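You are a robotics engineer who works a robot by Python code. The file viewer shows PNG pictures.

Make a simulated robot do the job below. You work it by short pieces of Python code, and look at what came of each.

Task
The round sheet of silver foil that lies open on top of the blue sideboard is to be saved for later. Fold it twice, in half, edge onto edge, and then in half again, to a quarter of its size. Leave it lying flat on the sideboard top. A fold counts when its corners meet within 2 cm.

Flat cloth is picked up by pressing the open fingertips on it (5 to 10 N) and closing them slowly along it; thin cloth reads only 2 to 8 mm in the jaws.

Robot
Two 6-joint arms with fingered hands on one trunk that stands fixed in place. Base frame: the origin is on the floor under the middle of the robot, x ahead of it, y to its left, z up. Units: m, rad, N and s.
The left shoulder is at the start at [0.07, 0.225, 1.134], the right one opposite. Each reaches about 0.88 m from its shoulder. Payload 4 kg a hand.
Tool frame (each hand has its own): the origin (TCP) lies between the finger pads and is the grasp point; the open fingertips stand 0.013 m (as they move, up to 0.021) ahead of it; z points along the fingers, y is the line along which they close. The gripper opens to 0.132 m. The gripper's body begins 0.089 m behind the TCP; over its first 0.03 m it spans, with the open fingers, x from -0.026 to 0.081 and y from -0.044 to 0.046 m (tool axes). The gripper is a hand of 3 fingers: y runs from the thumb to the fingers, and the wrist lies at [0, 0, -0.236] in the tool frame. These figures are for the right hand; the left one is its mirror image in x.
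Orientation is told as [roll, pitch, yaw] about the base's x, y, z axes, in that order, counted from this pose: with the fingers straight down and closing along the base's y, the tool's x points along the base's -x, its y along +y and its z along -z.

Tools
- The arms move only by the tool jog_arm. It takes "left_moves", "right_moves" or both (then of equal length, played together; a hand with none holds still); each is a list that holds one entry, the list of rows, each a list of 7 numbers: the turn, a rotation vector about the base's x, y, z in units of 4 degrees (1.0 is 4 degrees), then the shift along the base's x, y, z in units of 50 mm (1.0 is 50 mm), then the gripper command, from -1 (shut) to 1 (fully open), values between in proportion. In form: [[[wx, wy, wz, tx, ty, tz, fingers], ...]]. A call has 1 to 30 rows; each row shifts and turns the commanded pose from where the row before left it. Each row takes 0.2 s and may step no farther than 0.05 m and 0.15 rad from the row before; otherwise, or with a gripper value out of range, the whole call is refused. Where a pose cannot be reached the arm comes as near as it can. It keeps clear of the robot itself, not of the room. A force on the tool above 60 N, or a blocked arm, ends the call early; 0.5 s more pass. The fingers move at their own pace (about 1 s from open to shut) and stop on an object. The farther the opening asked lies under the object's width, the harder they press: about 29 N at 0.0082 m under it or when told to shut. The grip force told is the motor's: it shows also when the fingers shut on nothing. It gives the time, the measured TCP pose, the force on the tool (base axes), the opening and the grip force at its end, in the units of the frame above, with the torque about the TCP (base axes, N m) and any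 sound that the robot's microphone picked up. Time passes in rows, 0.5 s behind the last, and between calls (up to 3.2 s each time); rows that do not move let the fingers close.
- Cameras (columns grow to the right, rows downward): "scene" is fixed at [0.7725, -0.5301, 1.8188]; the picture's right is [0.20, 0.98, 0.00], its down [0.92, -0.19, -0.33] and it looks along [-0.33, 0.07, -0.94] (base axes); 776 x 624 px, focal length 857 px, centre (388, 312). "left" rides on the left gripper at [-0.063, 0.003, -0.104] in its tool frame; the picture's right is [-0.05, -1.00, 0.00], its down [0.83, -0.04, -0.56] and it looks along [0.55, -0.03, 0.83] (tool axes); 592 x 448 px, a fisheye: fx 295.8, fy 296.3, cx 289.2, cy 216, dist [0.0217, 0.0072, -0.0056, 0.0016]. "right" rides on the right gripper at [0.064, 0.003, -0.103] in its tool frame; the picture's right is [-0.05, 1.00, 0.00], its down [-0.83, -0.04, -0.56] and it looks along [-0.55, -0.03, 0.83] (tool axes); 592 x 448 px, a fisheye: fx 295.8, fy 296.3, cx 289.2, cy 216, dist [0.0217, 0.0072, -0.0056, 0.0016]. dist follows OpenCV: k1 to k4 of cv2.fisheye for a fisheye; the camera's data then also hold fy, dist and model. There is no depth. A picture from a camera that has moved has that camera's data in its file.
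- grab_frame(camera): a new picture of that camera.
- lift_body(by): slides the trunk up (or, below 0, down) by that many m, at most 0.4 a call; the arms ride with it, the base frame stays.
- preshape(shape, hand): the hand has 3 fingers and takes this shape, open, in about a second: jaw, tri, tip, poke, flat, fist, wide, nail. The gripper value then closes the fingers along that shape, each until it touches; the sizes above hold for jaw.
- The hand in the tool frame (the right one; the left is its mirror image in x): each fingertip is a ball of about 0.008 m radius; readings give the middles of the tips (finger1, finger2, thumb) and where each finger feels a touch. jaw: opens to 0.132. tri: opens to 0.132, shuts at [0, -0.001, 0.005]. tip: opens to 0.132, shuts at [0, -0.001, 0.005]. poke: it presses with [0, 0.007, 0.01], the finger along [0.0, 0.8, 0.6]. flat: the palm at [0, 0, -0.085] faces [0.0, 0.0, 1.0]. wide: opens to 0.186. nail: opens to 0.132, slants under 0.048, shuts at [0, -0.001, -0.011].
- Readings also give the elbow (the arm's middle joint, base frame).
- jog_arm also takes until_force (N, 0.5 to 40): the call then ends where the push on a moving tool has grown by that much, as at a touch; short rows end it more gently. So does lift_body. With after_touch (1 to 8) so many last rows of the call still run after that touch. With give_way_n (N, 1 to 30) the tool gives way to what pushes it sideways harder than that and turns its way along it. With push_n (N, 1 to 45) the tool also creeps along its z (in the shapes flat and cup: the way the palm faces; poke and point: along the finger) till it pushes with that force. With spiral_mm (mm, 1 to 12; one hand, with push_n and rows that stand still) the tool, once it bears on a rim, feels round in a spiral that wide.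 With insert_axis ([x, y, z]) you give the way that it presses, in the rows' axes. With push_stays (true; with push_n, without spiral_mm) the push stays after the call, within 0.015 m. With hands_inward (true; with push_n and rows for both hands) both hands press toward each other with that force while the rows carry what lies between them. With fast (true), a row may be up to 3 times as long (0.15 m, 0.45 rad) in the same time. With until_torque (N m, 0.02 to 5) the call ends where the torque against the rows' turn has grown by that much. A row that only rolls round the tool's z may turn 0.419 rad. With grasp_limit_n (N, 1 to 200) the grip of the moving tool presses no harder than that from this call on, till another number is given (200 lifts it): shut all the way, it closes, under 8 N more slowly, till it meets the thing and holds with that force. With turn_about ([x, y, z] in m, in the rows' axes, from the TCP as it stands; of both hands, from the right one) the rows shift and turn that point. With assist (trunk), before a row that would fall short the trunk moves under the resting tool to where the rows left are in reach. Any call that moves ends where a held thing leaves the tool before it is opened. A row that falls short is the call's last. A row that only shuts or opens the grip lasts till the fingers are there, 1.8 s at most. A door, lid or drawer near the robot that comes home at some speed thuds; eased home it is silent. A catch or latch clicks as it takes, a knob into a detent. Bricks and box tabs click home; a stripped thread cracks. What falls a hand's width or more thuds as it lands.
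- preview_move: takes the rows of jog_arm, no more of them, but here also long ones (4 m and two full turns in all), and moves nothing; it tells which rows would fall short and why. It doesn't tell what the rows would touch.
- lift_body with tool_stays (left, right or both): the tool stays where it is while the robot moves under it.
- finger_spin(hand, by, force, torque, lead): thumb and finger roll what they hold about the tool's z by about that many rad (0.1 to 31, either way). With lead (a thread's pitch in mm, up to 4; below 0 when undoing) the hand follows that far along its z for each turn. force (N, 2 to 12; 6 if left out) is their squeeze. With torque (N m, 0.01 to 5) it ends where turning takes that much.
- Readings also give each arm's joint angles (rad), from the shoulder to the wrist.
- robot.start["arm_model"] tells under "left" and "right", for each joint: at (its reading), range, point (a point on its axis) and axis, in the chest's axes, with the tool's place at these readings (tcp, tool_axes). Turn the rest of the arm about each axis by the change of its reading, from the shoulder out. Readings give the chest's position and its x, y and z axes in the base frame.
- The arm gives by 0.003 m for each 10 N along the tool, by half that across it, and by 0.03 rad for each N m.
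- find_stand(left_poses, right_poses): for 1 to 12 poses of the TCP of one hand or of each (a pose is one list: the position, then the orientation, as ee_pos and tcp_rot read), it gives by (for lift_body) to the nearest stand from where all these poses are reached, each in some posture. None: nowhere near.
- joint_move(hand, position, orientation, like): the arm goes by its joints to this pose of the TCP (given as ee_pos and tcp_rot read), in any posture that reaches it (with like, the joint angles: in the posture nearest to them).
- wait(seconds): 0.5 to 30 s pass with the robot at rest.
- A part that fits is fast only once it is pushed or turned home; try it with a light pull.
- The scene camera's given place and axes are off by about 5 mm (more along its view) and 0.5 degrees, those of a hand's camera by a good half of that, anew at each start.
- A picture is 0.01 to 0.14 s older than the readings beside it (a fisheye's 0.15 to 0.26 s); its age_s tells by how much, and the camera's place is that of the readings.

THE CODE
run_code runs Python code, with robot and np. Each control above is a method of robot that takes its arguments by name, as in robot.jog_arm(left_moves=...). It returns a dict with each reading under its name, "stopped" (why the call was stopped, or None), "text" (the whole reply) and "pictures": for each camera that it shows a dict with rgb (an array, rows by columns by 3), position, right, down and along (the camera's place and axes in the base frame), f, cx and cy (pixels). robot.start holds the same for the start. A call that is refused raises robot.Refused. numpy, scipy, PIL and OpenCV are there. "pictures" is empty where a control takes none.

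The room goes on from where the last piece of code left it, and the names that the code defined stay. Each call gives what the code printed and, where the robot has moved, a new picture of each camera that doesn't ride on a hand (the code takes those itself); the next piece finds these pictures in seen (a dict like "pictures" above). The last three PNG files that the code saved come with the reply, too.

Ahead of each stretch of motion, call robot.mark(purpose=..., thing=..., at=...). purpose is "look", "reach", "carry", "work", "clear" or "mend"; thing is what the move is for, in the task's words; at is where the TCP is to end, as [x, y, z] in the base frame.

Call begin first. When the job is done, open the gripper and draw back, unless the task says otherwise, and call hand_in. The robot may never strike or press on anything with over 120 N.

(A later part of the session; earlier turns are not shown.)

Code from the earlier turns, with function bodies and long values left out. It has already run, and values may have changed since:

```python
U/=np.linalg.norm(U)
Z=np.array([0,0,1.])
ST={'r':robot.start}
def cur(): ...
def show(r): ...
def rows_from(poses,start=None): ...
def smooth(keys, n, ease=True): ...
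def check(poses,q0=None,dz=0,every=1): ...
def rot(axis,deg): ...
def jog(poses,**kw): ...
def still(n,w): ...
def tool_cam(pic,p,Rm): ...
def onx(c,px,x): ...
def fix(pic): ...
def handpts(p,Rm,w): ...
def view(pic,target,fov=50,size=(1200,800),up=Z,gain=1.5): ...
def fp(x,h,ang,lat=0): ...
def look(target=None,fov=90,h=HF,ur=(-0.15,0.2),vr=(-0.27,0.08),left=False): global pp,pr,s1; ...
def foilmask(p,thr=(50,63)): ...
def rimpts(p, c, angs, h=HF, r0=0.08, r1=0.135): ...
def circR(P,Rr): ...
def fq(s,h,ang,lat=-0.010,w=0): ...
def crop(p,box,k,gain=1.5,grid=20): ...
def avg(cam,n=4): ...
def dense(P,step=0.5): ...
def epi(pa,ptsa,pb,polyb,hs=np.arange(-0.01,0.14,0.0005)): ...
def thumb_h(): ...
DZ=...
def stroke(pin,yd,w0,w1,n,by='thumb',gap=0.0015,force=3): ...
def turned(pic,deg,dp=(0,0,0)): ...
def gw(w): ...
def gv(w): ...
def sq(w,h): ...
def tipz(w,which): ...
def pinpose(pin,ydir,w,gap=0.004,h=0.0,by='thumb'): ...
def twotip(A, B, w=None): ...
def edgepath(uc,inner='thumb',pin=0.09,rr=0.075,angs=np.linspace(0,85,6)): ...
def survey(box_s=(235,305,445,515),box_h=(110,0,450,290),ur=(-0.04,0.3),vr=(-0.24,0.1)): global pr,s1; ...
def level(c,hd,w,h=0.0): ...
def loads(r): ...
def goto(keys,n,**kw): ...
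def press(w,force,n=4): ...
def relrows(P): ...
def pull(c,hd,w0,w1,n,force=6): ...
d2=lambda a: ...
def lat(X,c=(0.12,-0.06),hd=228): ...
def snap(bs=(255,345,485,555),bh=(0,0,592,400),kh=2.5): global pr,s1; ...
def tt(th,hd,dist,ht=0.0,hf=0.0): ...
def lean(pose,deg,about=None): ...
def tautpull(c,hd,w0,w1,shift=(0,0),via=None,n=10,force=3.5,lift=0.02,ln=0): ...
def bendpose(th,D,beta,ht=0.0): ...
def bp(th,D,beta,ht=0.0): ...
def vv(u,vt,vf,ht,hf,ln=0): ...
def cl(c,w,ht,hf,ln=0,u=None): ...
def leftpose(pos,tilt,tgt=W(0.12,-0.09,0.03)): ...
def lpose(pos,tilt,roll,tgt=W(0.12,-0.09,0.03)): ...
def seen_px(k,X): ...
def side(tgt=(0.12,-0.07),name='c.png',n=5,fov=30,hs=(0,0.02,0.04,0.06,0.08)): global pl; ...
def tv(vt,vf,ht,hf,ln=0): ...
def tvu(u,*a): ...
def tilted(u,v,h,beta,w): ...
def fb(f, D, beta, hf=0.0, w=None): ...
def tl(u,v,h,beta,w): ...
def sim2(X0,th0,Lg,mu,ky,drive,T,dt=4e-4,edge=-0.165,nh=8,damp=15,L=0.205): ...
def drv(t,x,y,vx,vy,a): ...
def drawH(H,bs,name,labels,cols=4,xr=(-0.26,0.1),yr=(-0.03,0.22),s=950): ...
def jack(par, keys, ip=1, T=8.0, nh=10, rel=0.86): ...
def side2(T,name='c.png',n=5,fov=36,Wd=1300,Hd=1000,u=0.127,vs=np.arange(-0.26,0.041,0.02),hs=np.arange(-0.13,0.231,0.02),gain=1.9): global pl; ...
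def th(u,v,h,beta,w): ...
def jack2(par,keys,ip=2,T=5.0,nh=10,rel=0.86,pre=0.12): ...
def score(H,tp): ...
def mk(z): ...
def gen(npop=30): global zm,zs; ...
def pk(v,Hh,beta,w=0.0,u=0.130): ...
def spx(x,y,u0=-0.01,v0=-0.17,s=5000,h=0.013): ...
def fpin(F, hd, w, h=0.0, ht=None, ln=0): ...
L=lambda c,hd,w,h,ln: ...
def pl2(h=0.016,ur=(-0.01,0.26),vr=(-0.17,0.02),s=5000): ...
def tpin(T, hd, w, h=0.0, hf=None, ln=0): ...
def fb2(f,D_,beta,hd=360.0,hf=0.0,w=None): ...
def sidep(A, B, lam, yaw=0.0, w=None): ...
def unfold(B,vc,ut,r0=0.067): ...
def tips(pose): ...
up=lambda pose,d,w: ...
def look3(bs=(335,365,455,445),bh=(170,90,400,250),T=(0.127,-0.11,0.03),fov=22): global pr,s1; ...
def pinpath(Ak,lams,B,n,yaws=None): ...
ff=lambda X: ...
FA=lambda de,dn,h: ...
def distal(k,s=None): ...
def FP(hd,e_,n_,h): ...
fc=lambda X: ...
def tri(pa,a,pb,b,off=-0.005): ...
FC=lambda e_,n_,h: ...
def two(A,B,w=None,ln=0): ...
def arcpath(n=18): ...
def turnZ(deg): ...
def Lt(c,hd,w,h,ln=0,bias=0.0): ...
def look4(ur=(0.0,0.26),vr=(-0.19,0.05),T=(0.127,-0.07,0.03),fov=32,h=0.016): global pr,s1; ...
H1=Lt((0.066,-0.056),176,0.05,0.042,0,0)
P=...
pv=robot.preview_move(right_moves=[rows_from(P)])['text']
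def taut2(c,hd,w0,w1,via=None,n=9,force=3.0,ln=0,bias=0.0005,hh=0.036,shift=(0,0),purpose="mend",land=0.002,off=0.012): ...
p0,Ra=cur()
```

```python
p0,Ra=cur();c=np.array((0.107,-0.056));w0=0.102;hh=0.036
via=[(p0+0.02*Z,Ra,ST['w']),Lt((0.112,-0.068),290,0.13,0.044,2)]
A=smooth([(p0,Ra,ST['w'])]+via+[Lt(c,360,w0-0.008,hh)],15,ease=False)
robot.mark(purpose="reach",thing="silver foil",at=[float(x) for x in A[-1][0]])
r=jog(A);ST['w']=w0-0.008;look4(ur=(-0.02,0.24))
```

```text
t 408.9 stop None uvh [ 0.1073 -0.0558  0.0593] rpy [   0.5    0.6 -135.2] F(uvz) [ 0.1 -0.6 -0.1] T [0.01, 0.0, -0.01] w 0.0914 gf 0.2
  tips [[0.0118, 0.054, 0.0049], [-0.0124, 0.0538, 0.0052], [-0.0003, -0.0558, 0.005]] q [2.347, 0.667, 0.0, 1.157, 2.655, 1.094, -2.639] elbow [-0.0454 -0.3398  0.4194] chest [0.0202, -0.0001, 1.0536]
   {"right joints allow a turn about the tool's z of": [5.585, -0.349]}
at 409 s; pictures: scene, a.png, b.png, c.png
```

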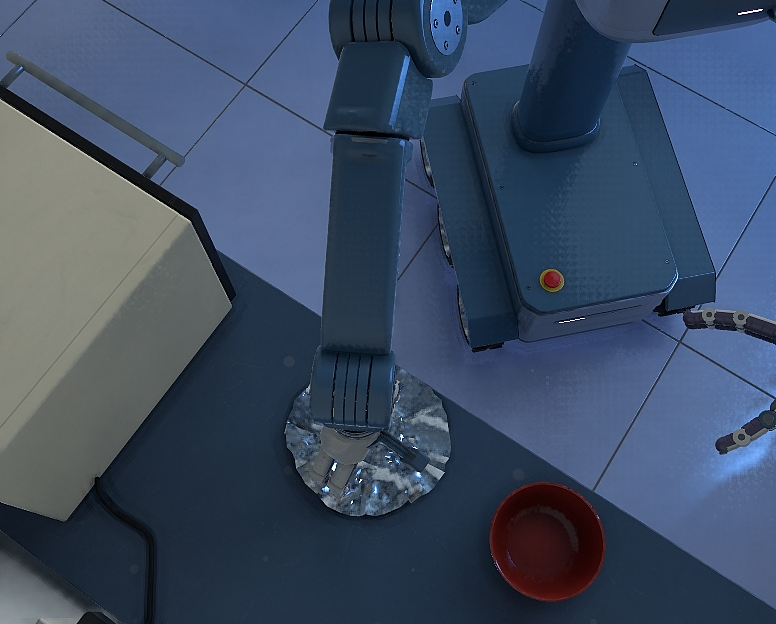

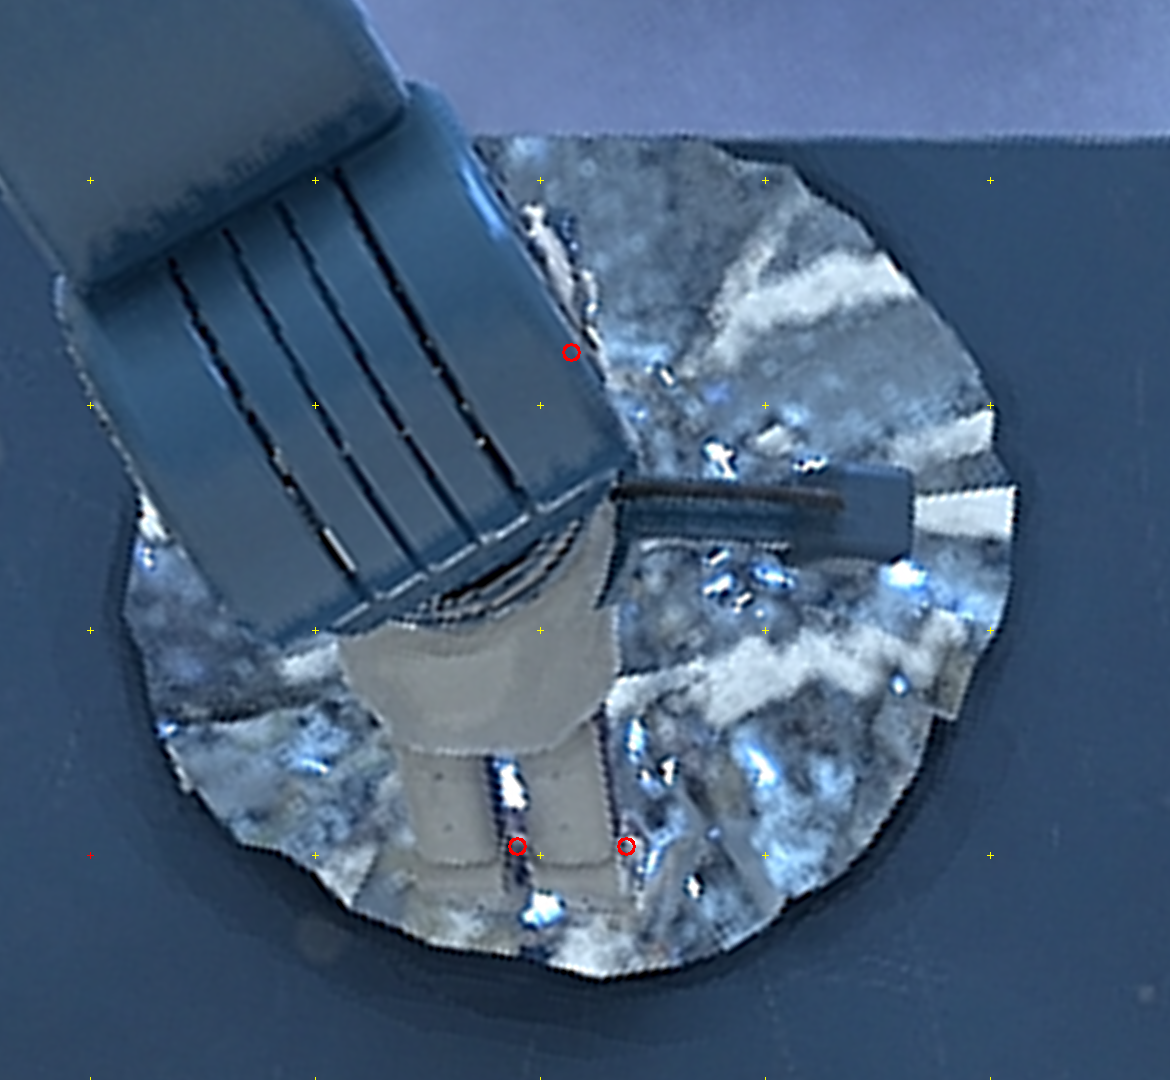

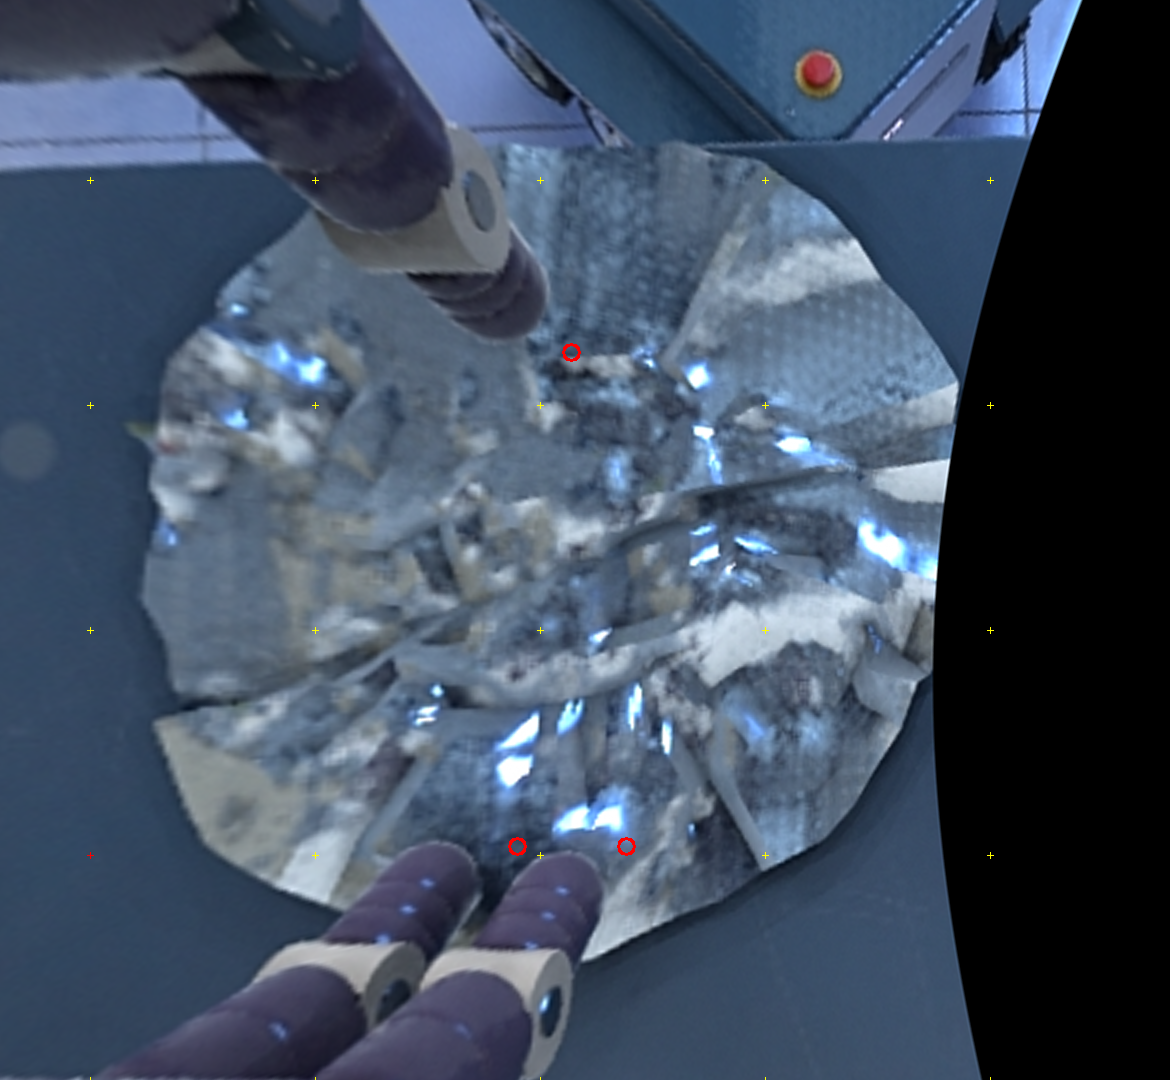

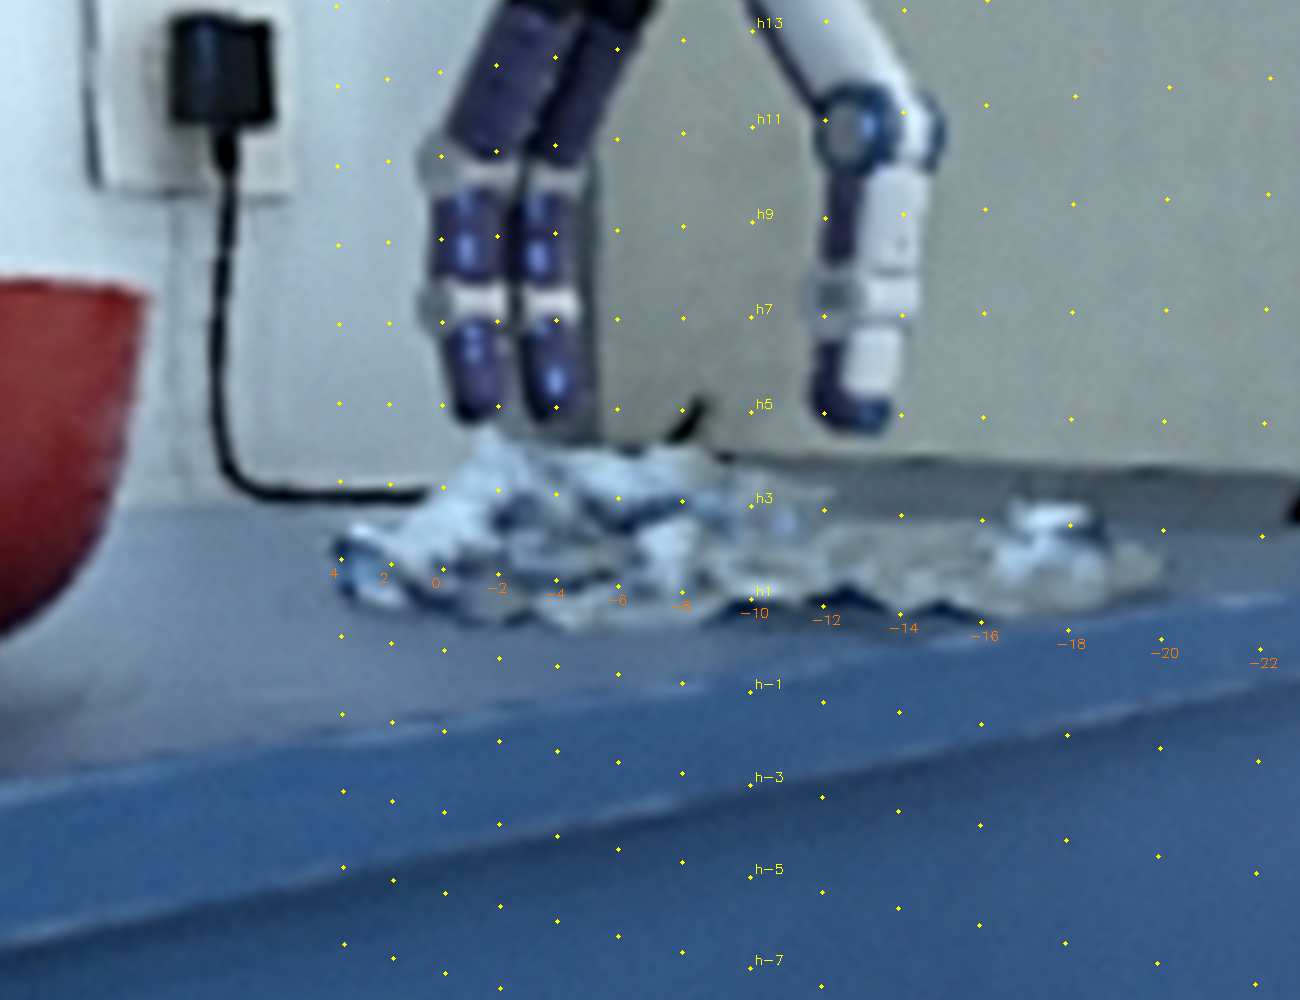

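```python
G=lambda cc,w_,h_=0: Lt(cc,360,w_,h_,0,0.0)
A=[G(c,w0-0.008,0.026),G(c,w0-0.004,0.015),G(c,w0,0.007),G(c,w0,0.003),G(c,w0,0.001)]
robot.mark(purpose="work",thing="silver foil",at=[float(x) for x in A[-1][0]])
r=jog(A);ST['w']=w0;print(thumb_h(),np.round(loads(r),2))
if r['right_wrist_force'][2]<3.5:
    r=robot.jog_arm(right_moves=[still(4,w0)],push_n=3.2);show(r);print(thumb_h(),np.round(loads(r),2))
look4(ur=(-0.02,0.24))
```

```text
t 410.3 stop None uvh [ 0.1066 -0.0581  0.0253] rpy [   0.5   -0.2 -135.6] F(uvz) [ 0.7 -0.6  0.3] T [-0.02, 0.04, -0.01] w 0.0997 gf 0.1
  tips [[0.0116, 0.0584, 0.0052], [-0.0129, 0.0588, 0.0063], [0.0002, -0.0605, 0.0035]] q [2.278, 0.661, 0.0, 1.169, 2.658, 1.026, -2.625] elbow [-0.0335 -0.3332  0.4061] chest [0.0201, -0.0001, 1.0536]
   {"right joints allow a turn about the tool's z of": [5.585, -0.349]}
[array([0.1179, 0.0004, 0.0206]), array([0.0934, 0.0007, 0.0196]), array([ 0.107 , -0.1185,  0.0213])] [0.3  0.03 0.27 0.01]
t 411.6 stop None uvh [ 0.1075 -0.0563  0.0236] rpy [   0.5   -0.2 -135.6] F(uvz) [-0.  -0.6  3.7] T [0.07, 0.02, -0.01] w 0.1008 gf 0.1
  tips [[0.0116, 0.0584, 0.0052], [-0.0112, 0.0594, 0.0054], [0.0002, -0.0605, 0.0035]] q [2.272, 0.661, 0.0, 1.162, 2.663, 1.026, -2.63] elbow [-0.0308 -0.3333  0.4058] chest [0.0194, 0.0006, 1.0537]
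   {'left_mean force': [0.18, -0.06, -0.21], 'right_mean force': [0.16, -0.02, 2.57], "right joints allow a turn about the tool's z of": [5.585, -0.349]}
[array([0.1189, 0.0022, 0.0189]), array([0.0961, 0.0031, 0.0188]), array([ 0.108 , -0.1168,  0.0196])] [3.7  1.31 2.39 0.06]
at 412 s; pictures: scene, a.png, b.png, c.png
```

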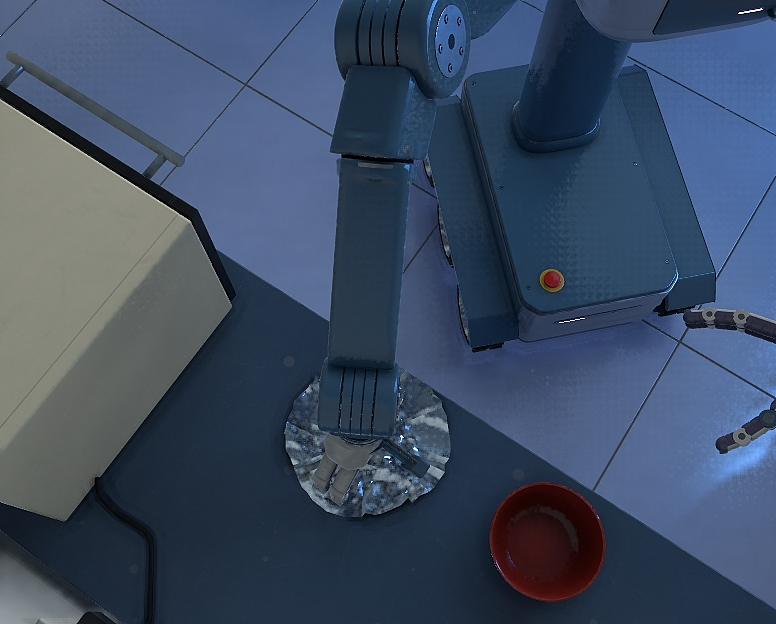

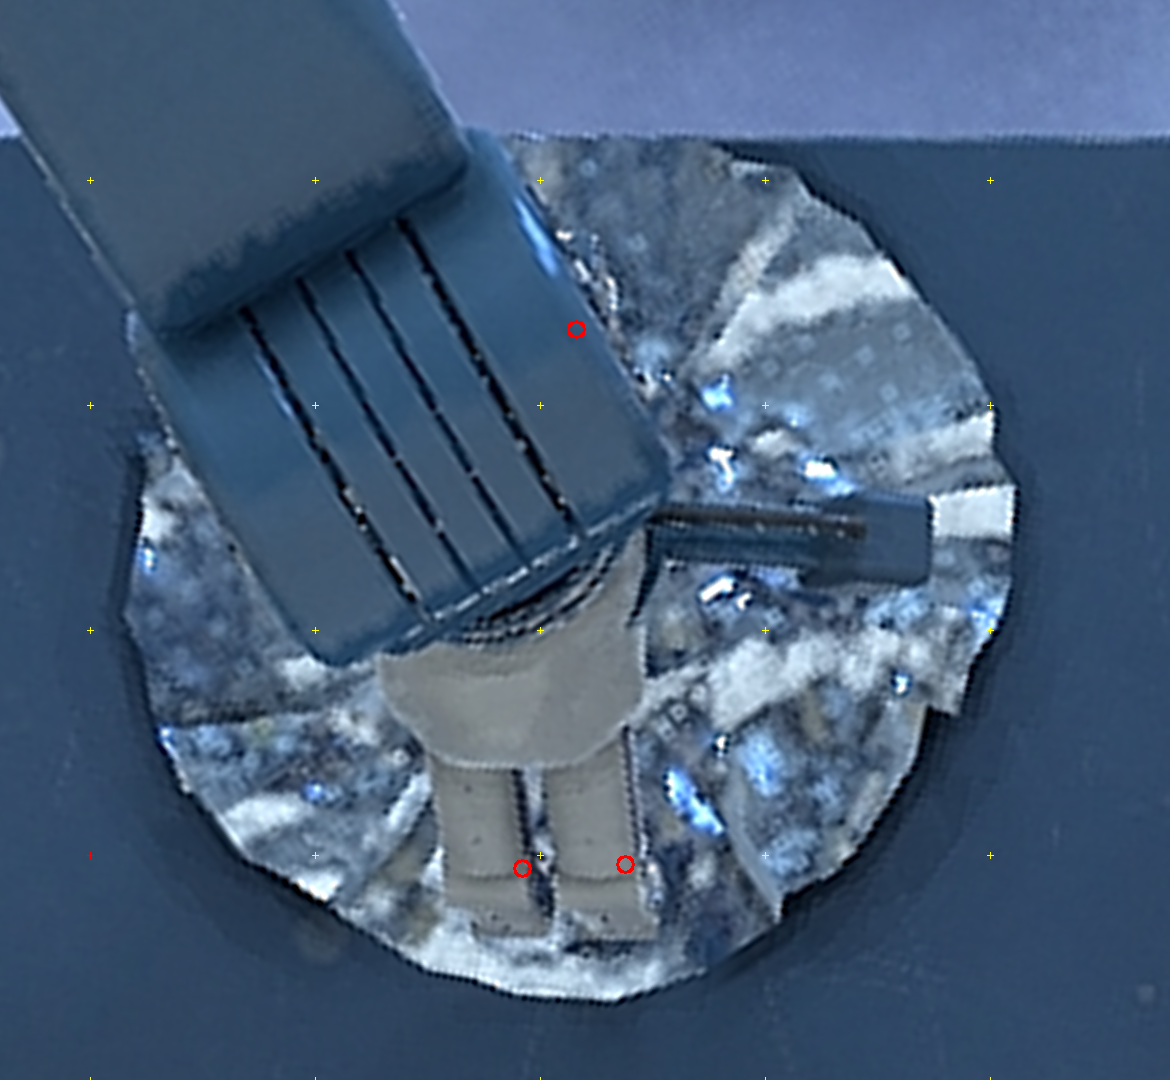

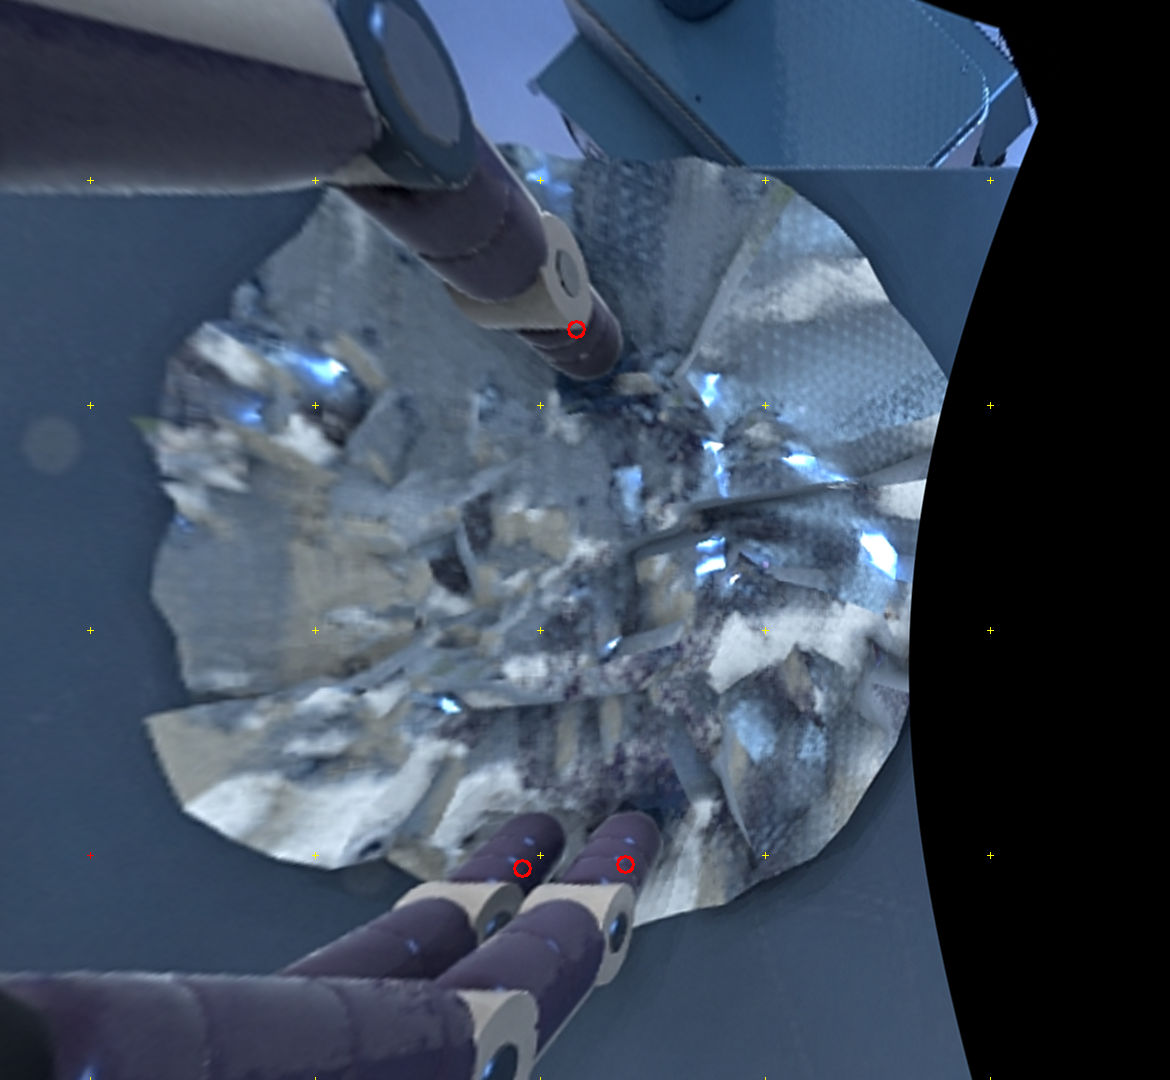

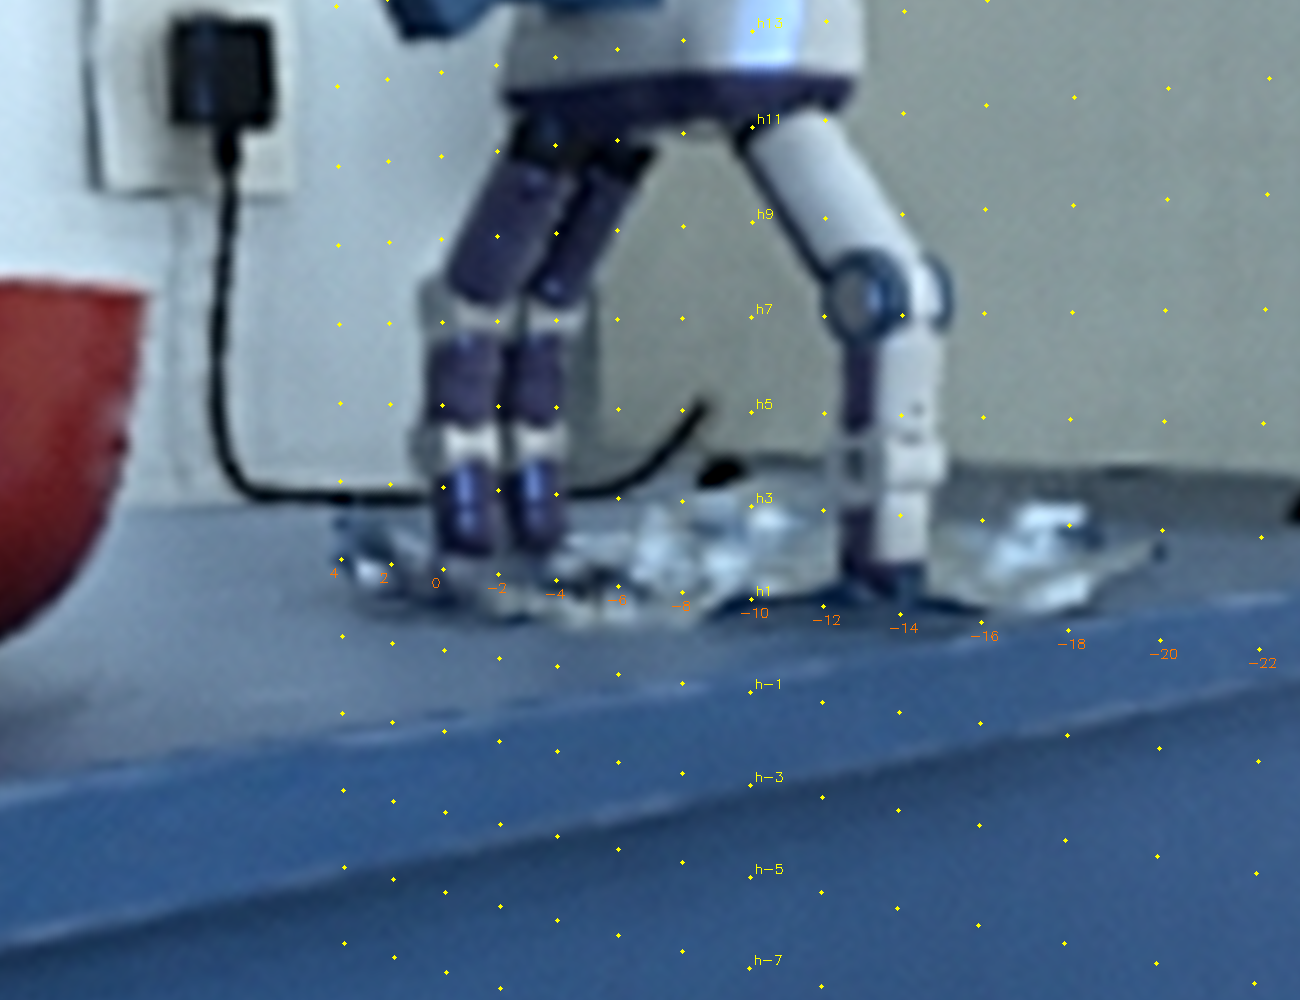

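```python
Pp=[G(c,w0+0.0035*i) for i in range(4)]
r=robot.jog_arm(right_moves=[relrows(Pp)],push_n=3.2);show(r);ST['w']=Pp[-1][2];print(thumb_h(),np.round(loads(r),2))
look4(ur=(-0.02,0.24))
```

```text
t 413.1 stop None uvh [ 0.1075 -0.0562  0.0232] rpy [   0.4   -0.2 -135.6] F(uvz) [ 0.1 -0.   2.7] T [0.03, 0.03, 0.05] w 0.1138 gf 0.1
  tips [[0.0124, 0.0659, 0.0049], [-0.0119, 0.0638, 0.0052], [0.0001, -0.0679, 0.0047]] q [2.271, 0.661, 0.0, 1.161, 2.665, 1.026, -2.632] elbow [-0.0319 -0.3317  0.4032] chest [0.0195, 0.0005, 1.0537]
   {"right joints allow a turn about the tool's z of": [5.585, -0.349]}
[array([0.1196, 0.0098, 0.0187]), array([0.0953, 0.0076, 0.0185]), array([ 0.1078, -0.1241,  0.018 ])] [2.7  1.03 1.67 0.04]
at 413 s; pictures: scene, a.png, b.png, c.png
```

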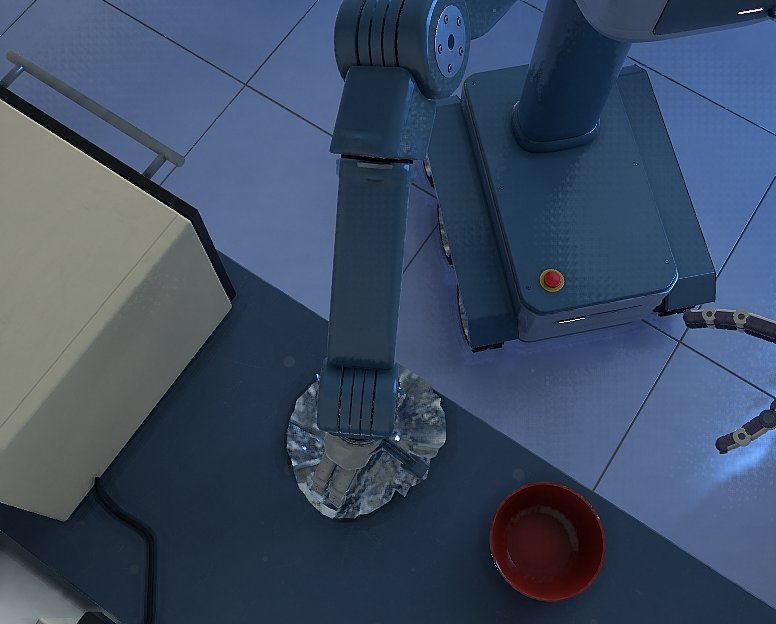

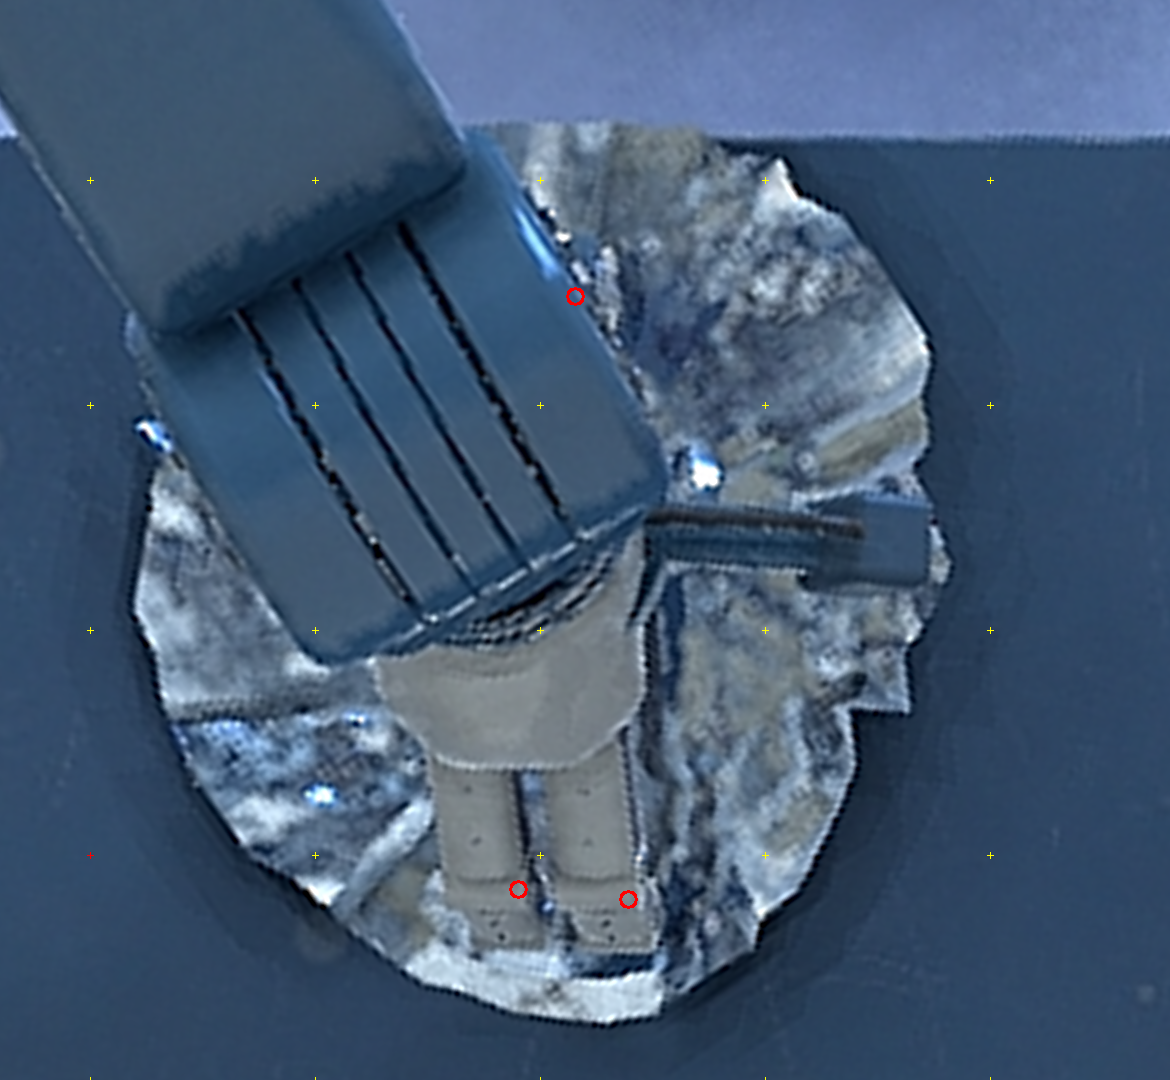

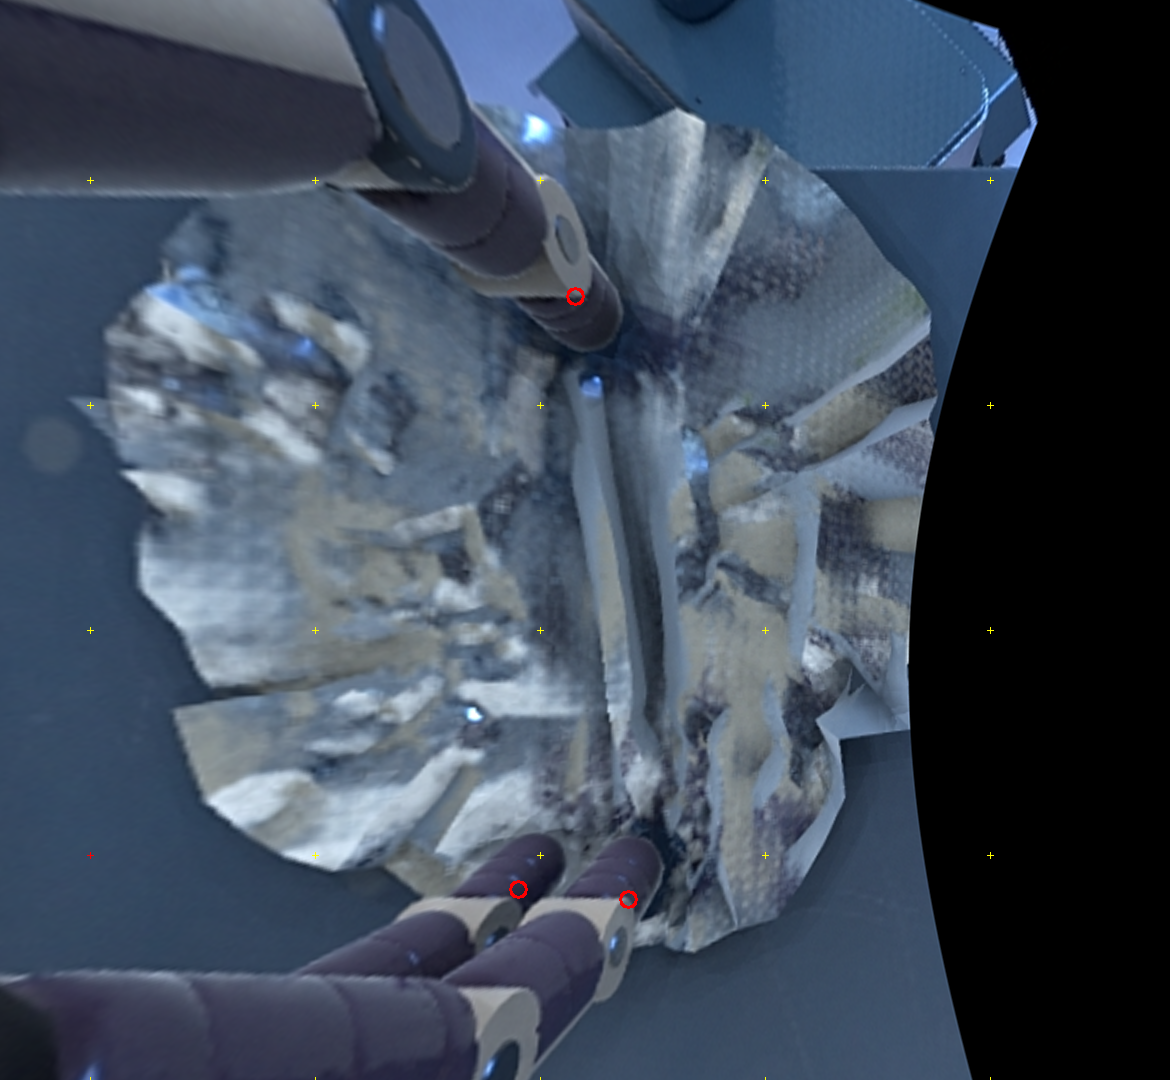

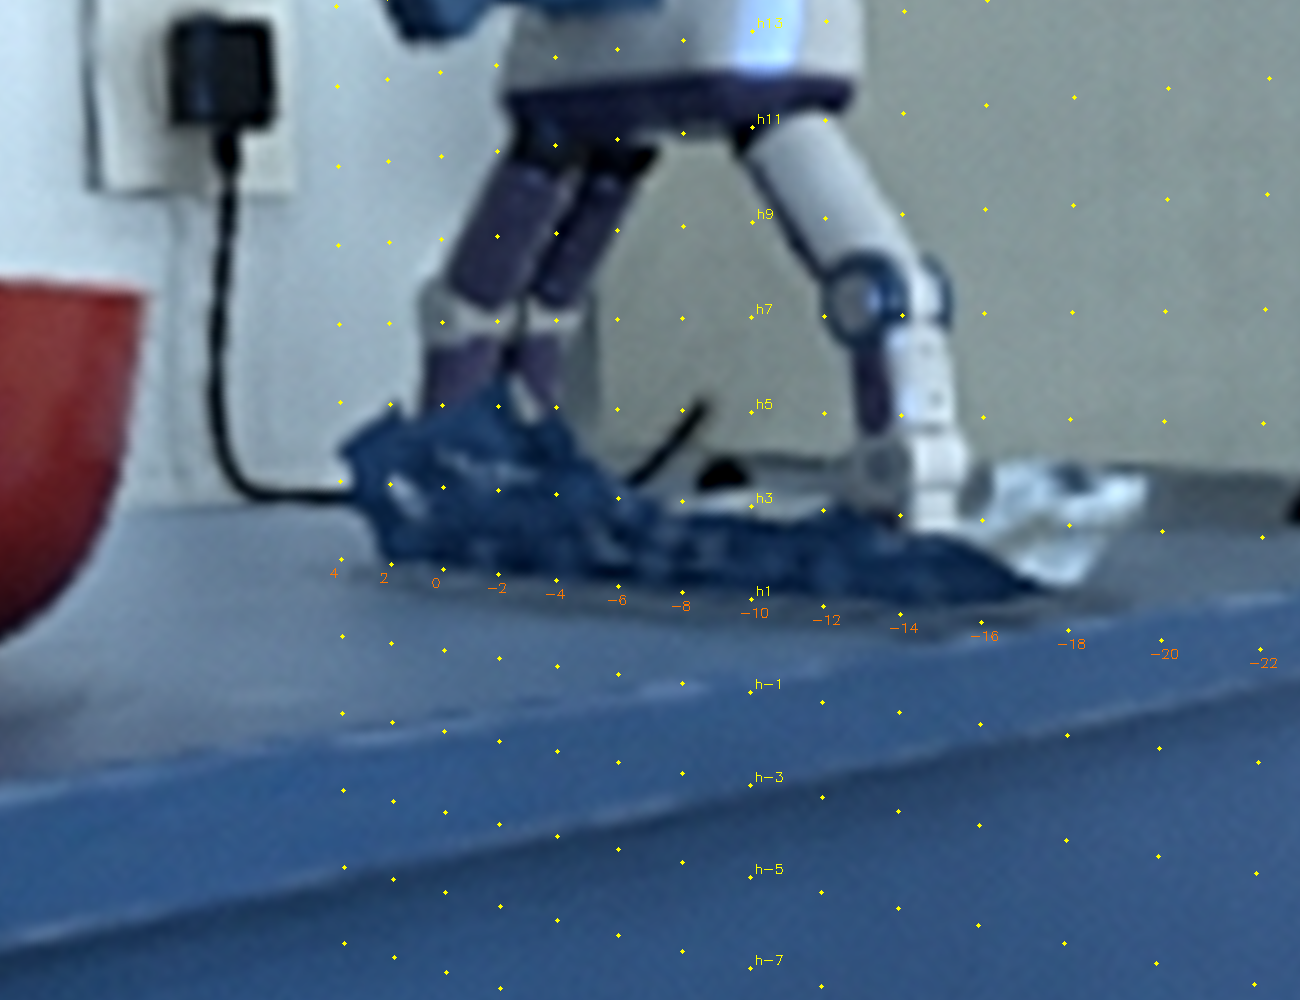

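```python
tb=thumb_h();F0=(tb[0][:2]+tb[1][:2])/2;wq=ST['w'];print(F0)
Pp=[fpin(F0,360,wq,0,ht) for ht in (0,0.004,0.009)]
r=robot.jog_arm(right_moves=[relrows(Pp)]);show(r);print(thumb_h(),np.round(loads(r),2))
look4(ur=(-0.02,0.24))
```

```text
[0.10745 0.0087 ]
t 414.1 stop None uvh [ 0.1085 -0.0577  0.0262] rpy [  -2.9   -0.3 -135.8] F(uvz) [ 0.6 -0.2  2.5] T [-0.07, -0.1, -0.02] w 0.1117 gf 0.0
  tips [[0.0124, 0.0637, 0.005], [-0.0119, 0.0638, 0.0052], [0.0001, -0.0648, 0.0038]] q [2.222, 0.644, 0.0, 1.066, 2.747, 1.121, -2.691] elbow [-0.0236 -0.3254  0.3969] chest [0.0194, 0.0004, 1.0537]
   {"right joints allow a turn about the tool's z of": [5.76, -0.175]}
[array([0.1204, 0.0057, 0.0179]), array([0.0961, 0.0057, 0.0178]), array([ 0.1091, -0.1226,  0.0257])] [ 2.5   2.17  0.33 -0.12]
at 414 s; pictures: scene, a.png, b.png, c.png
```

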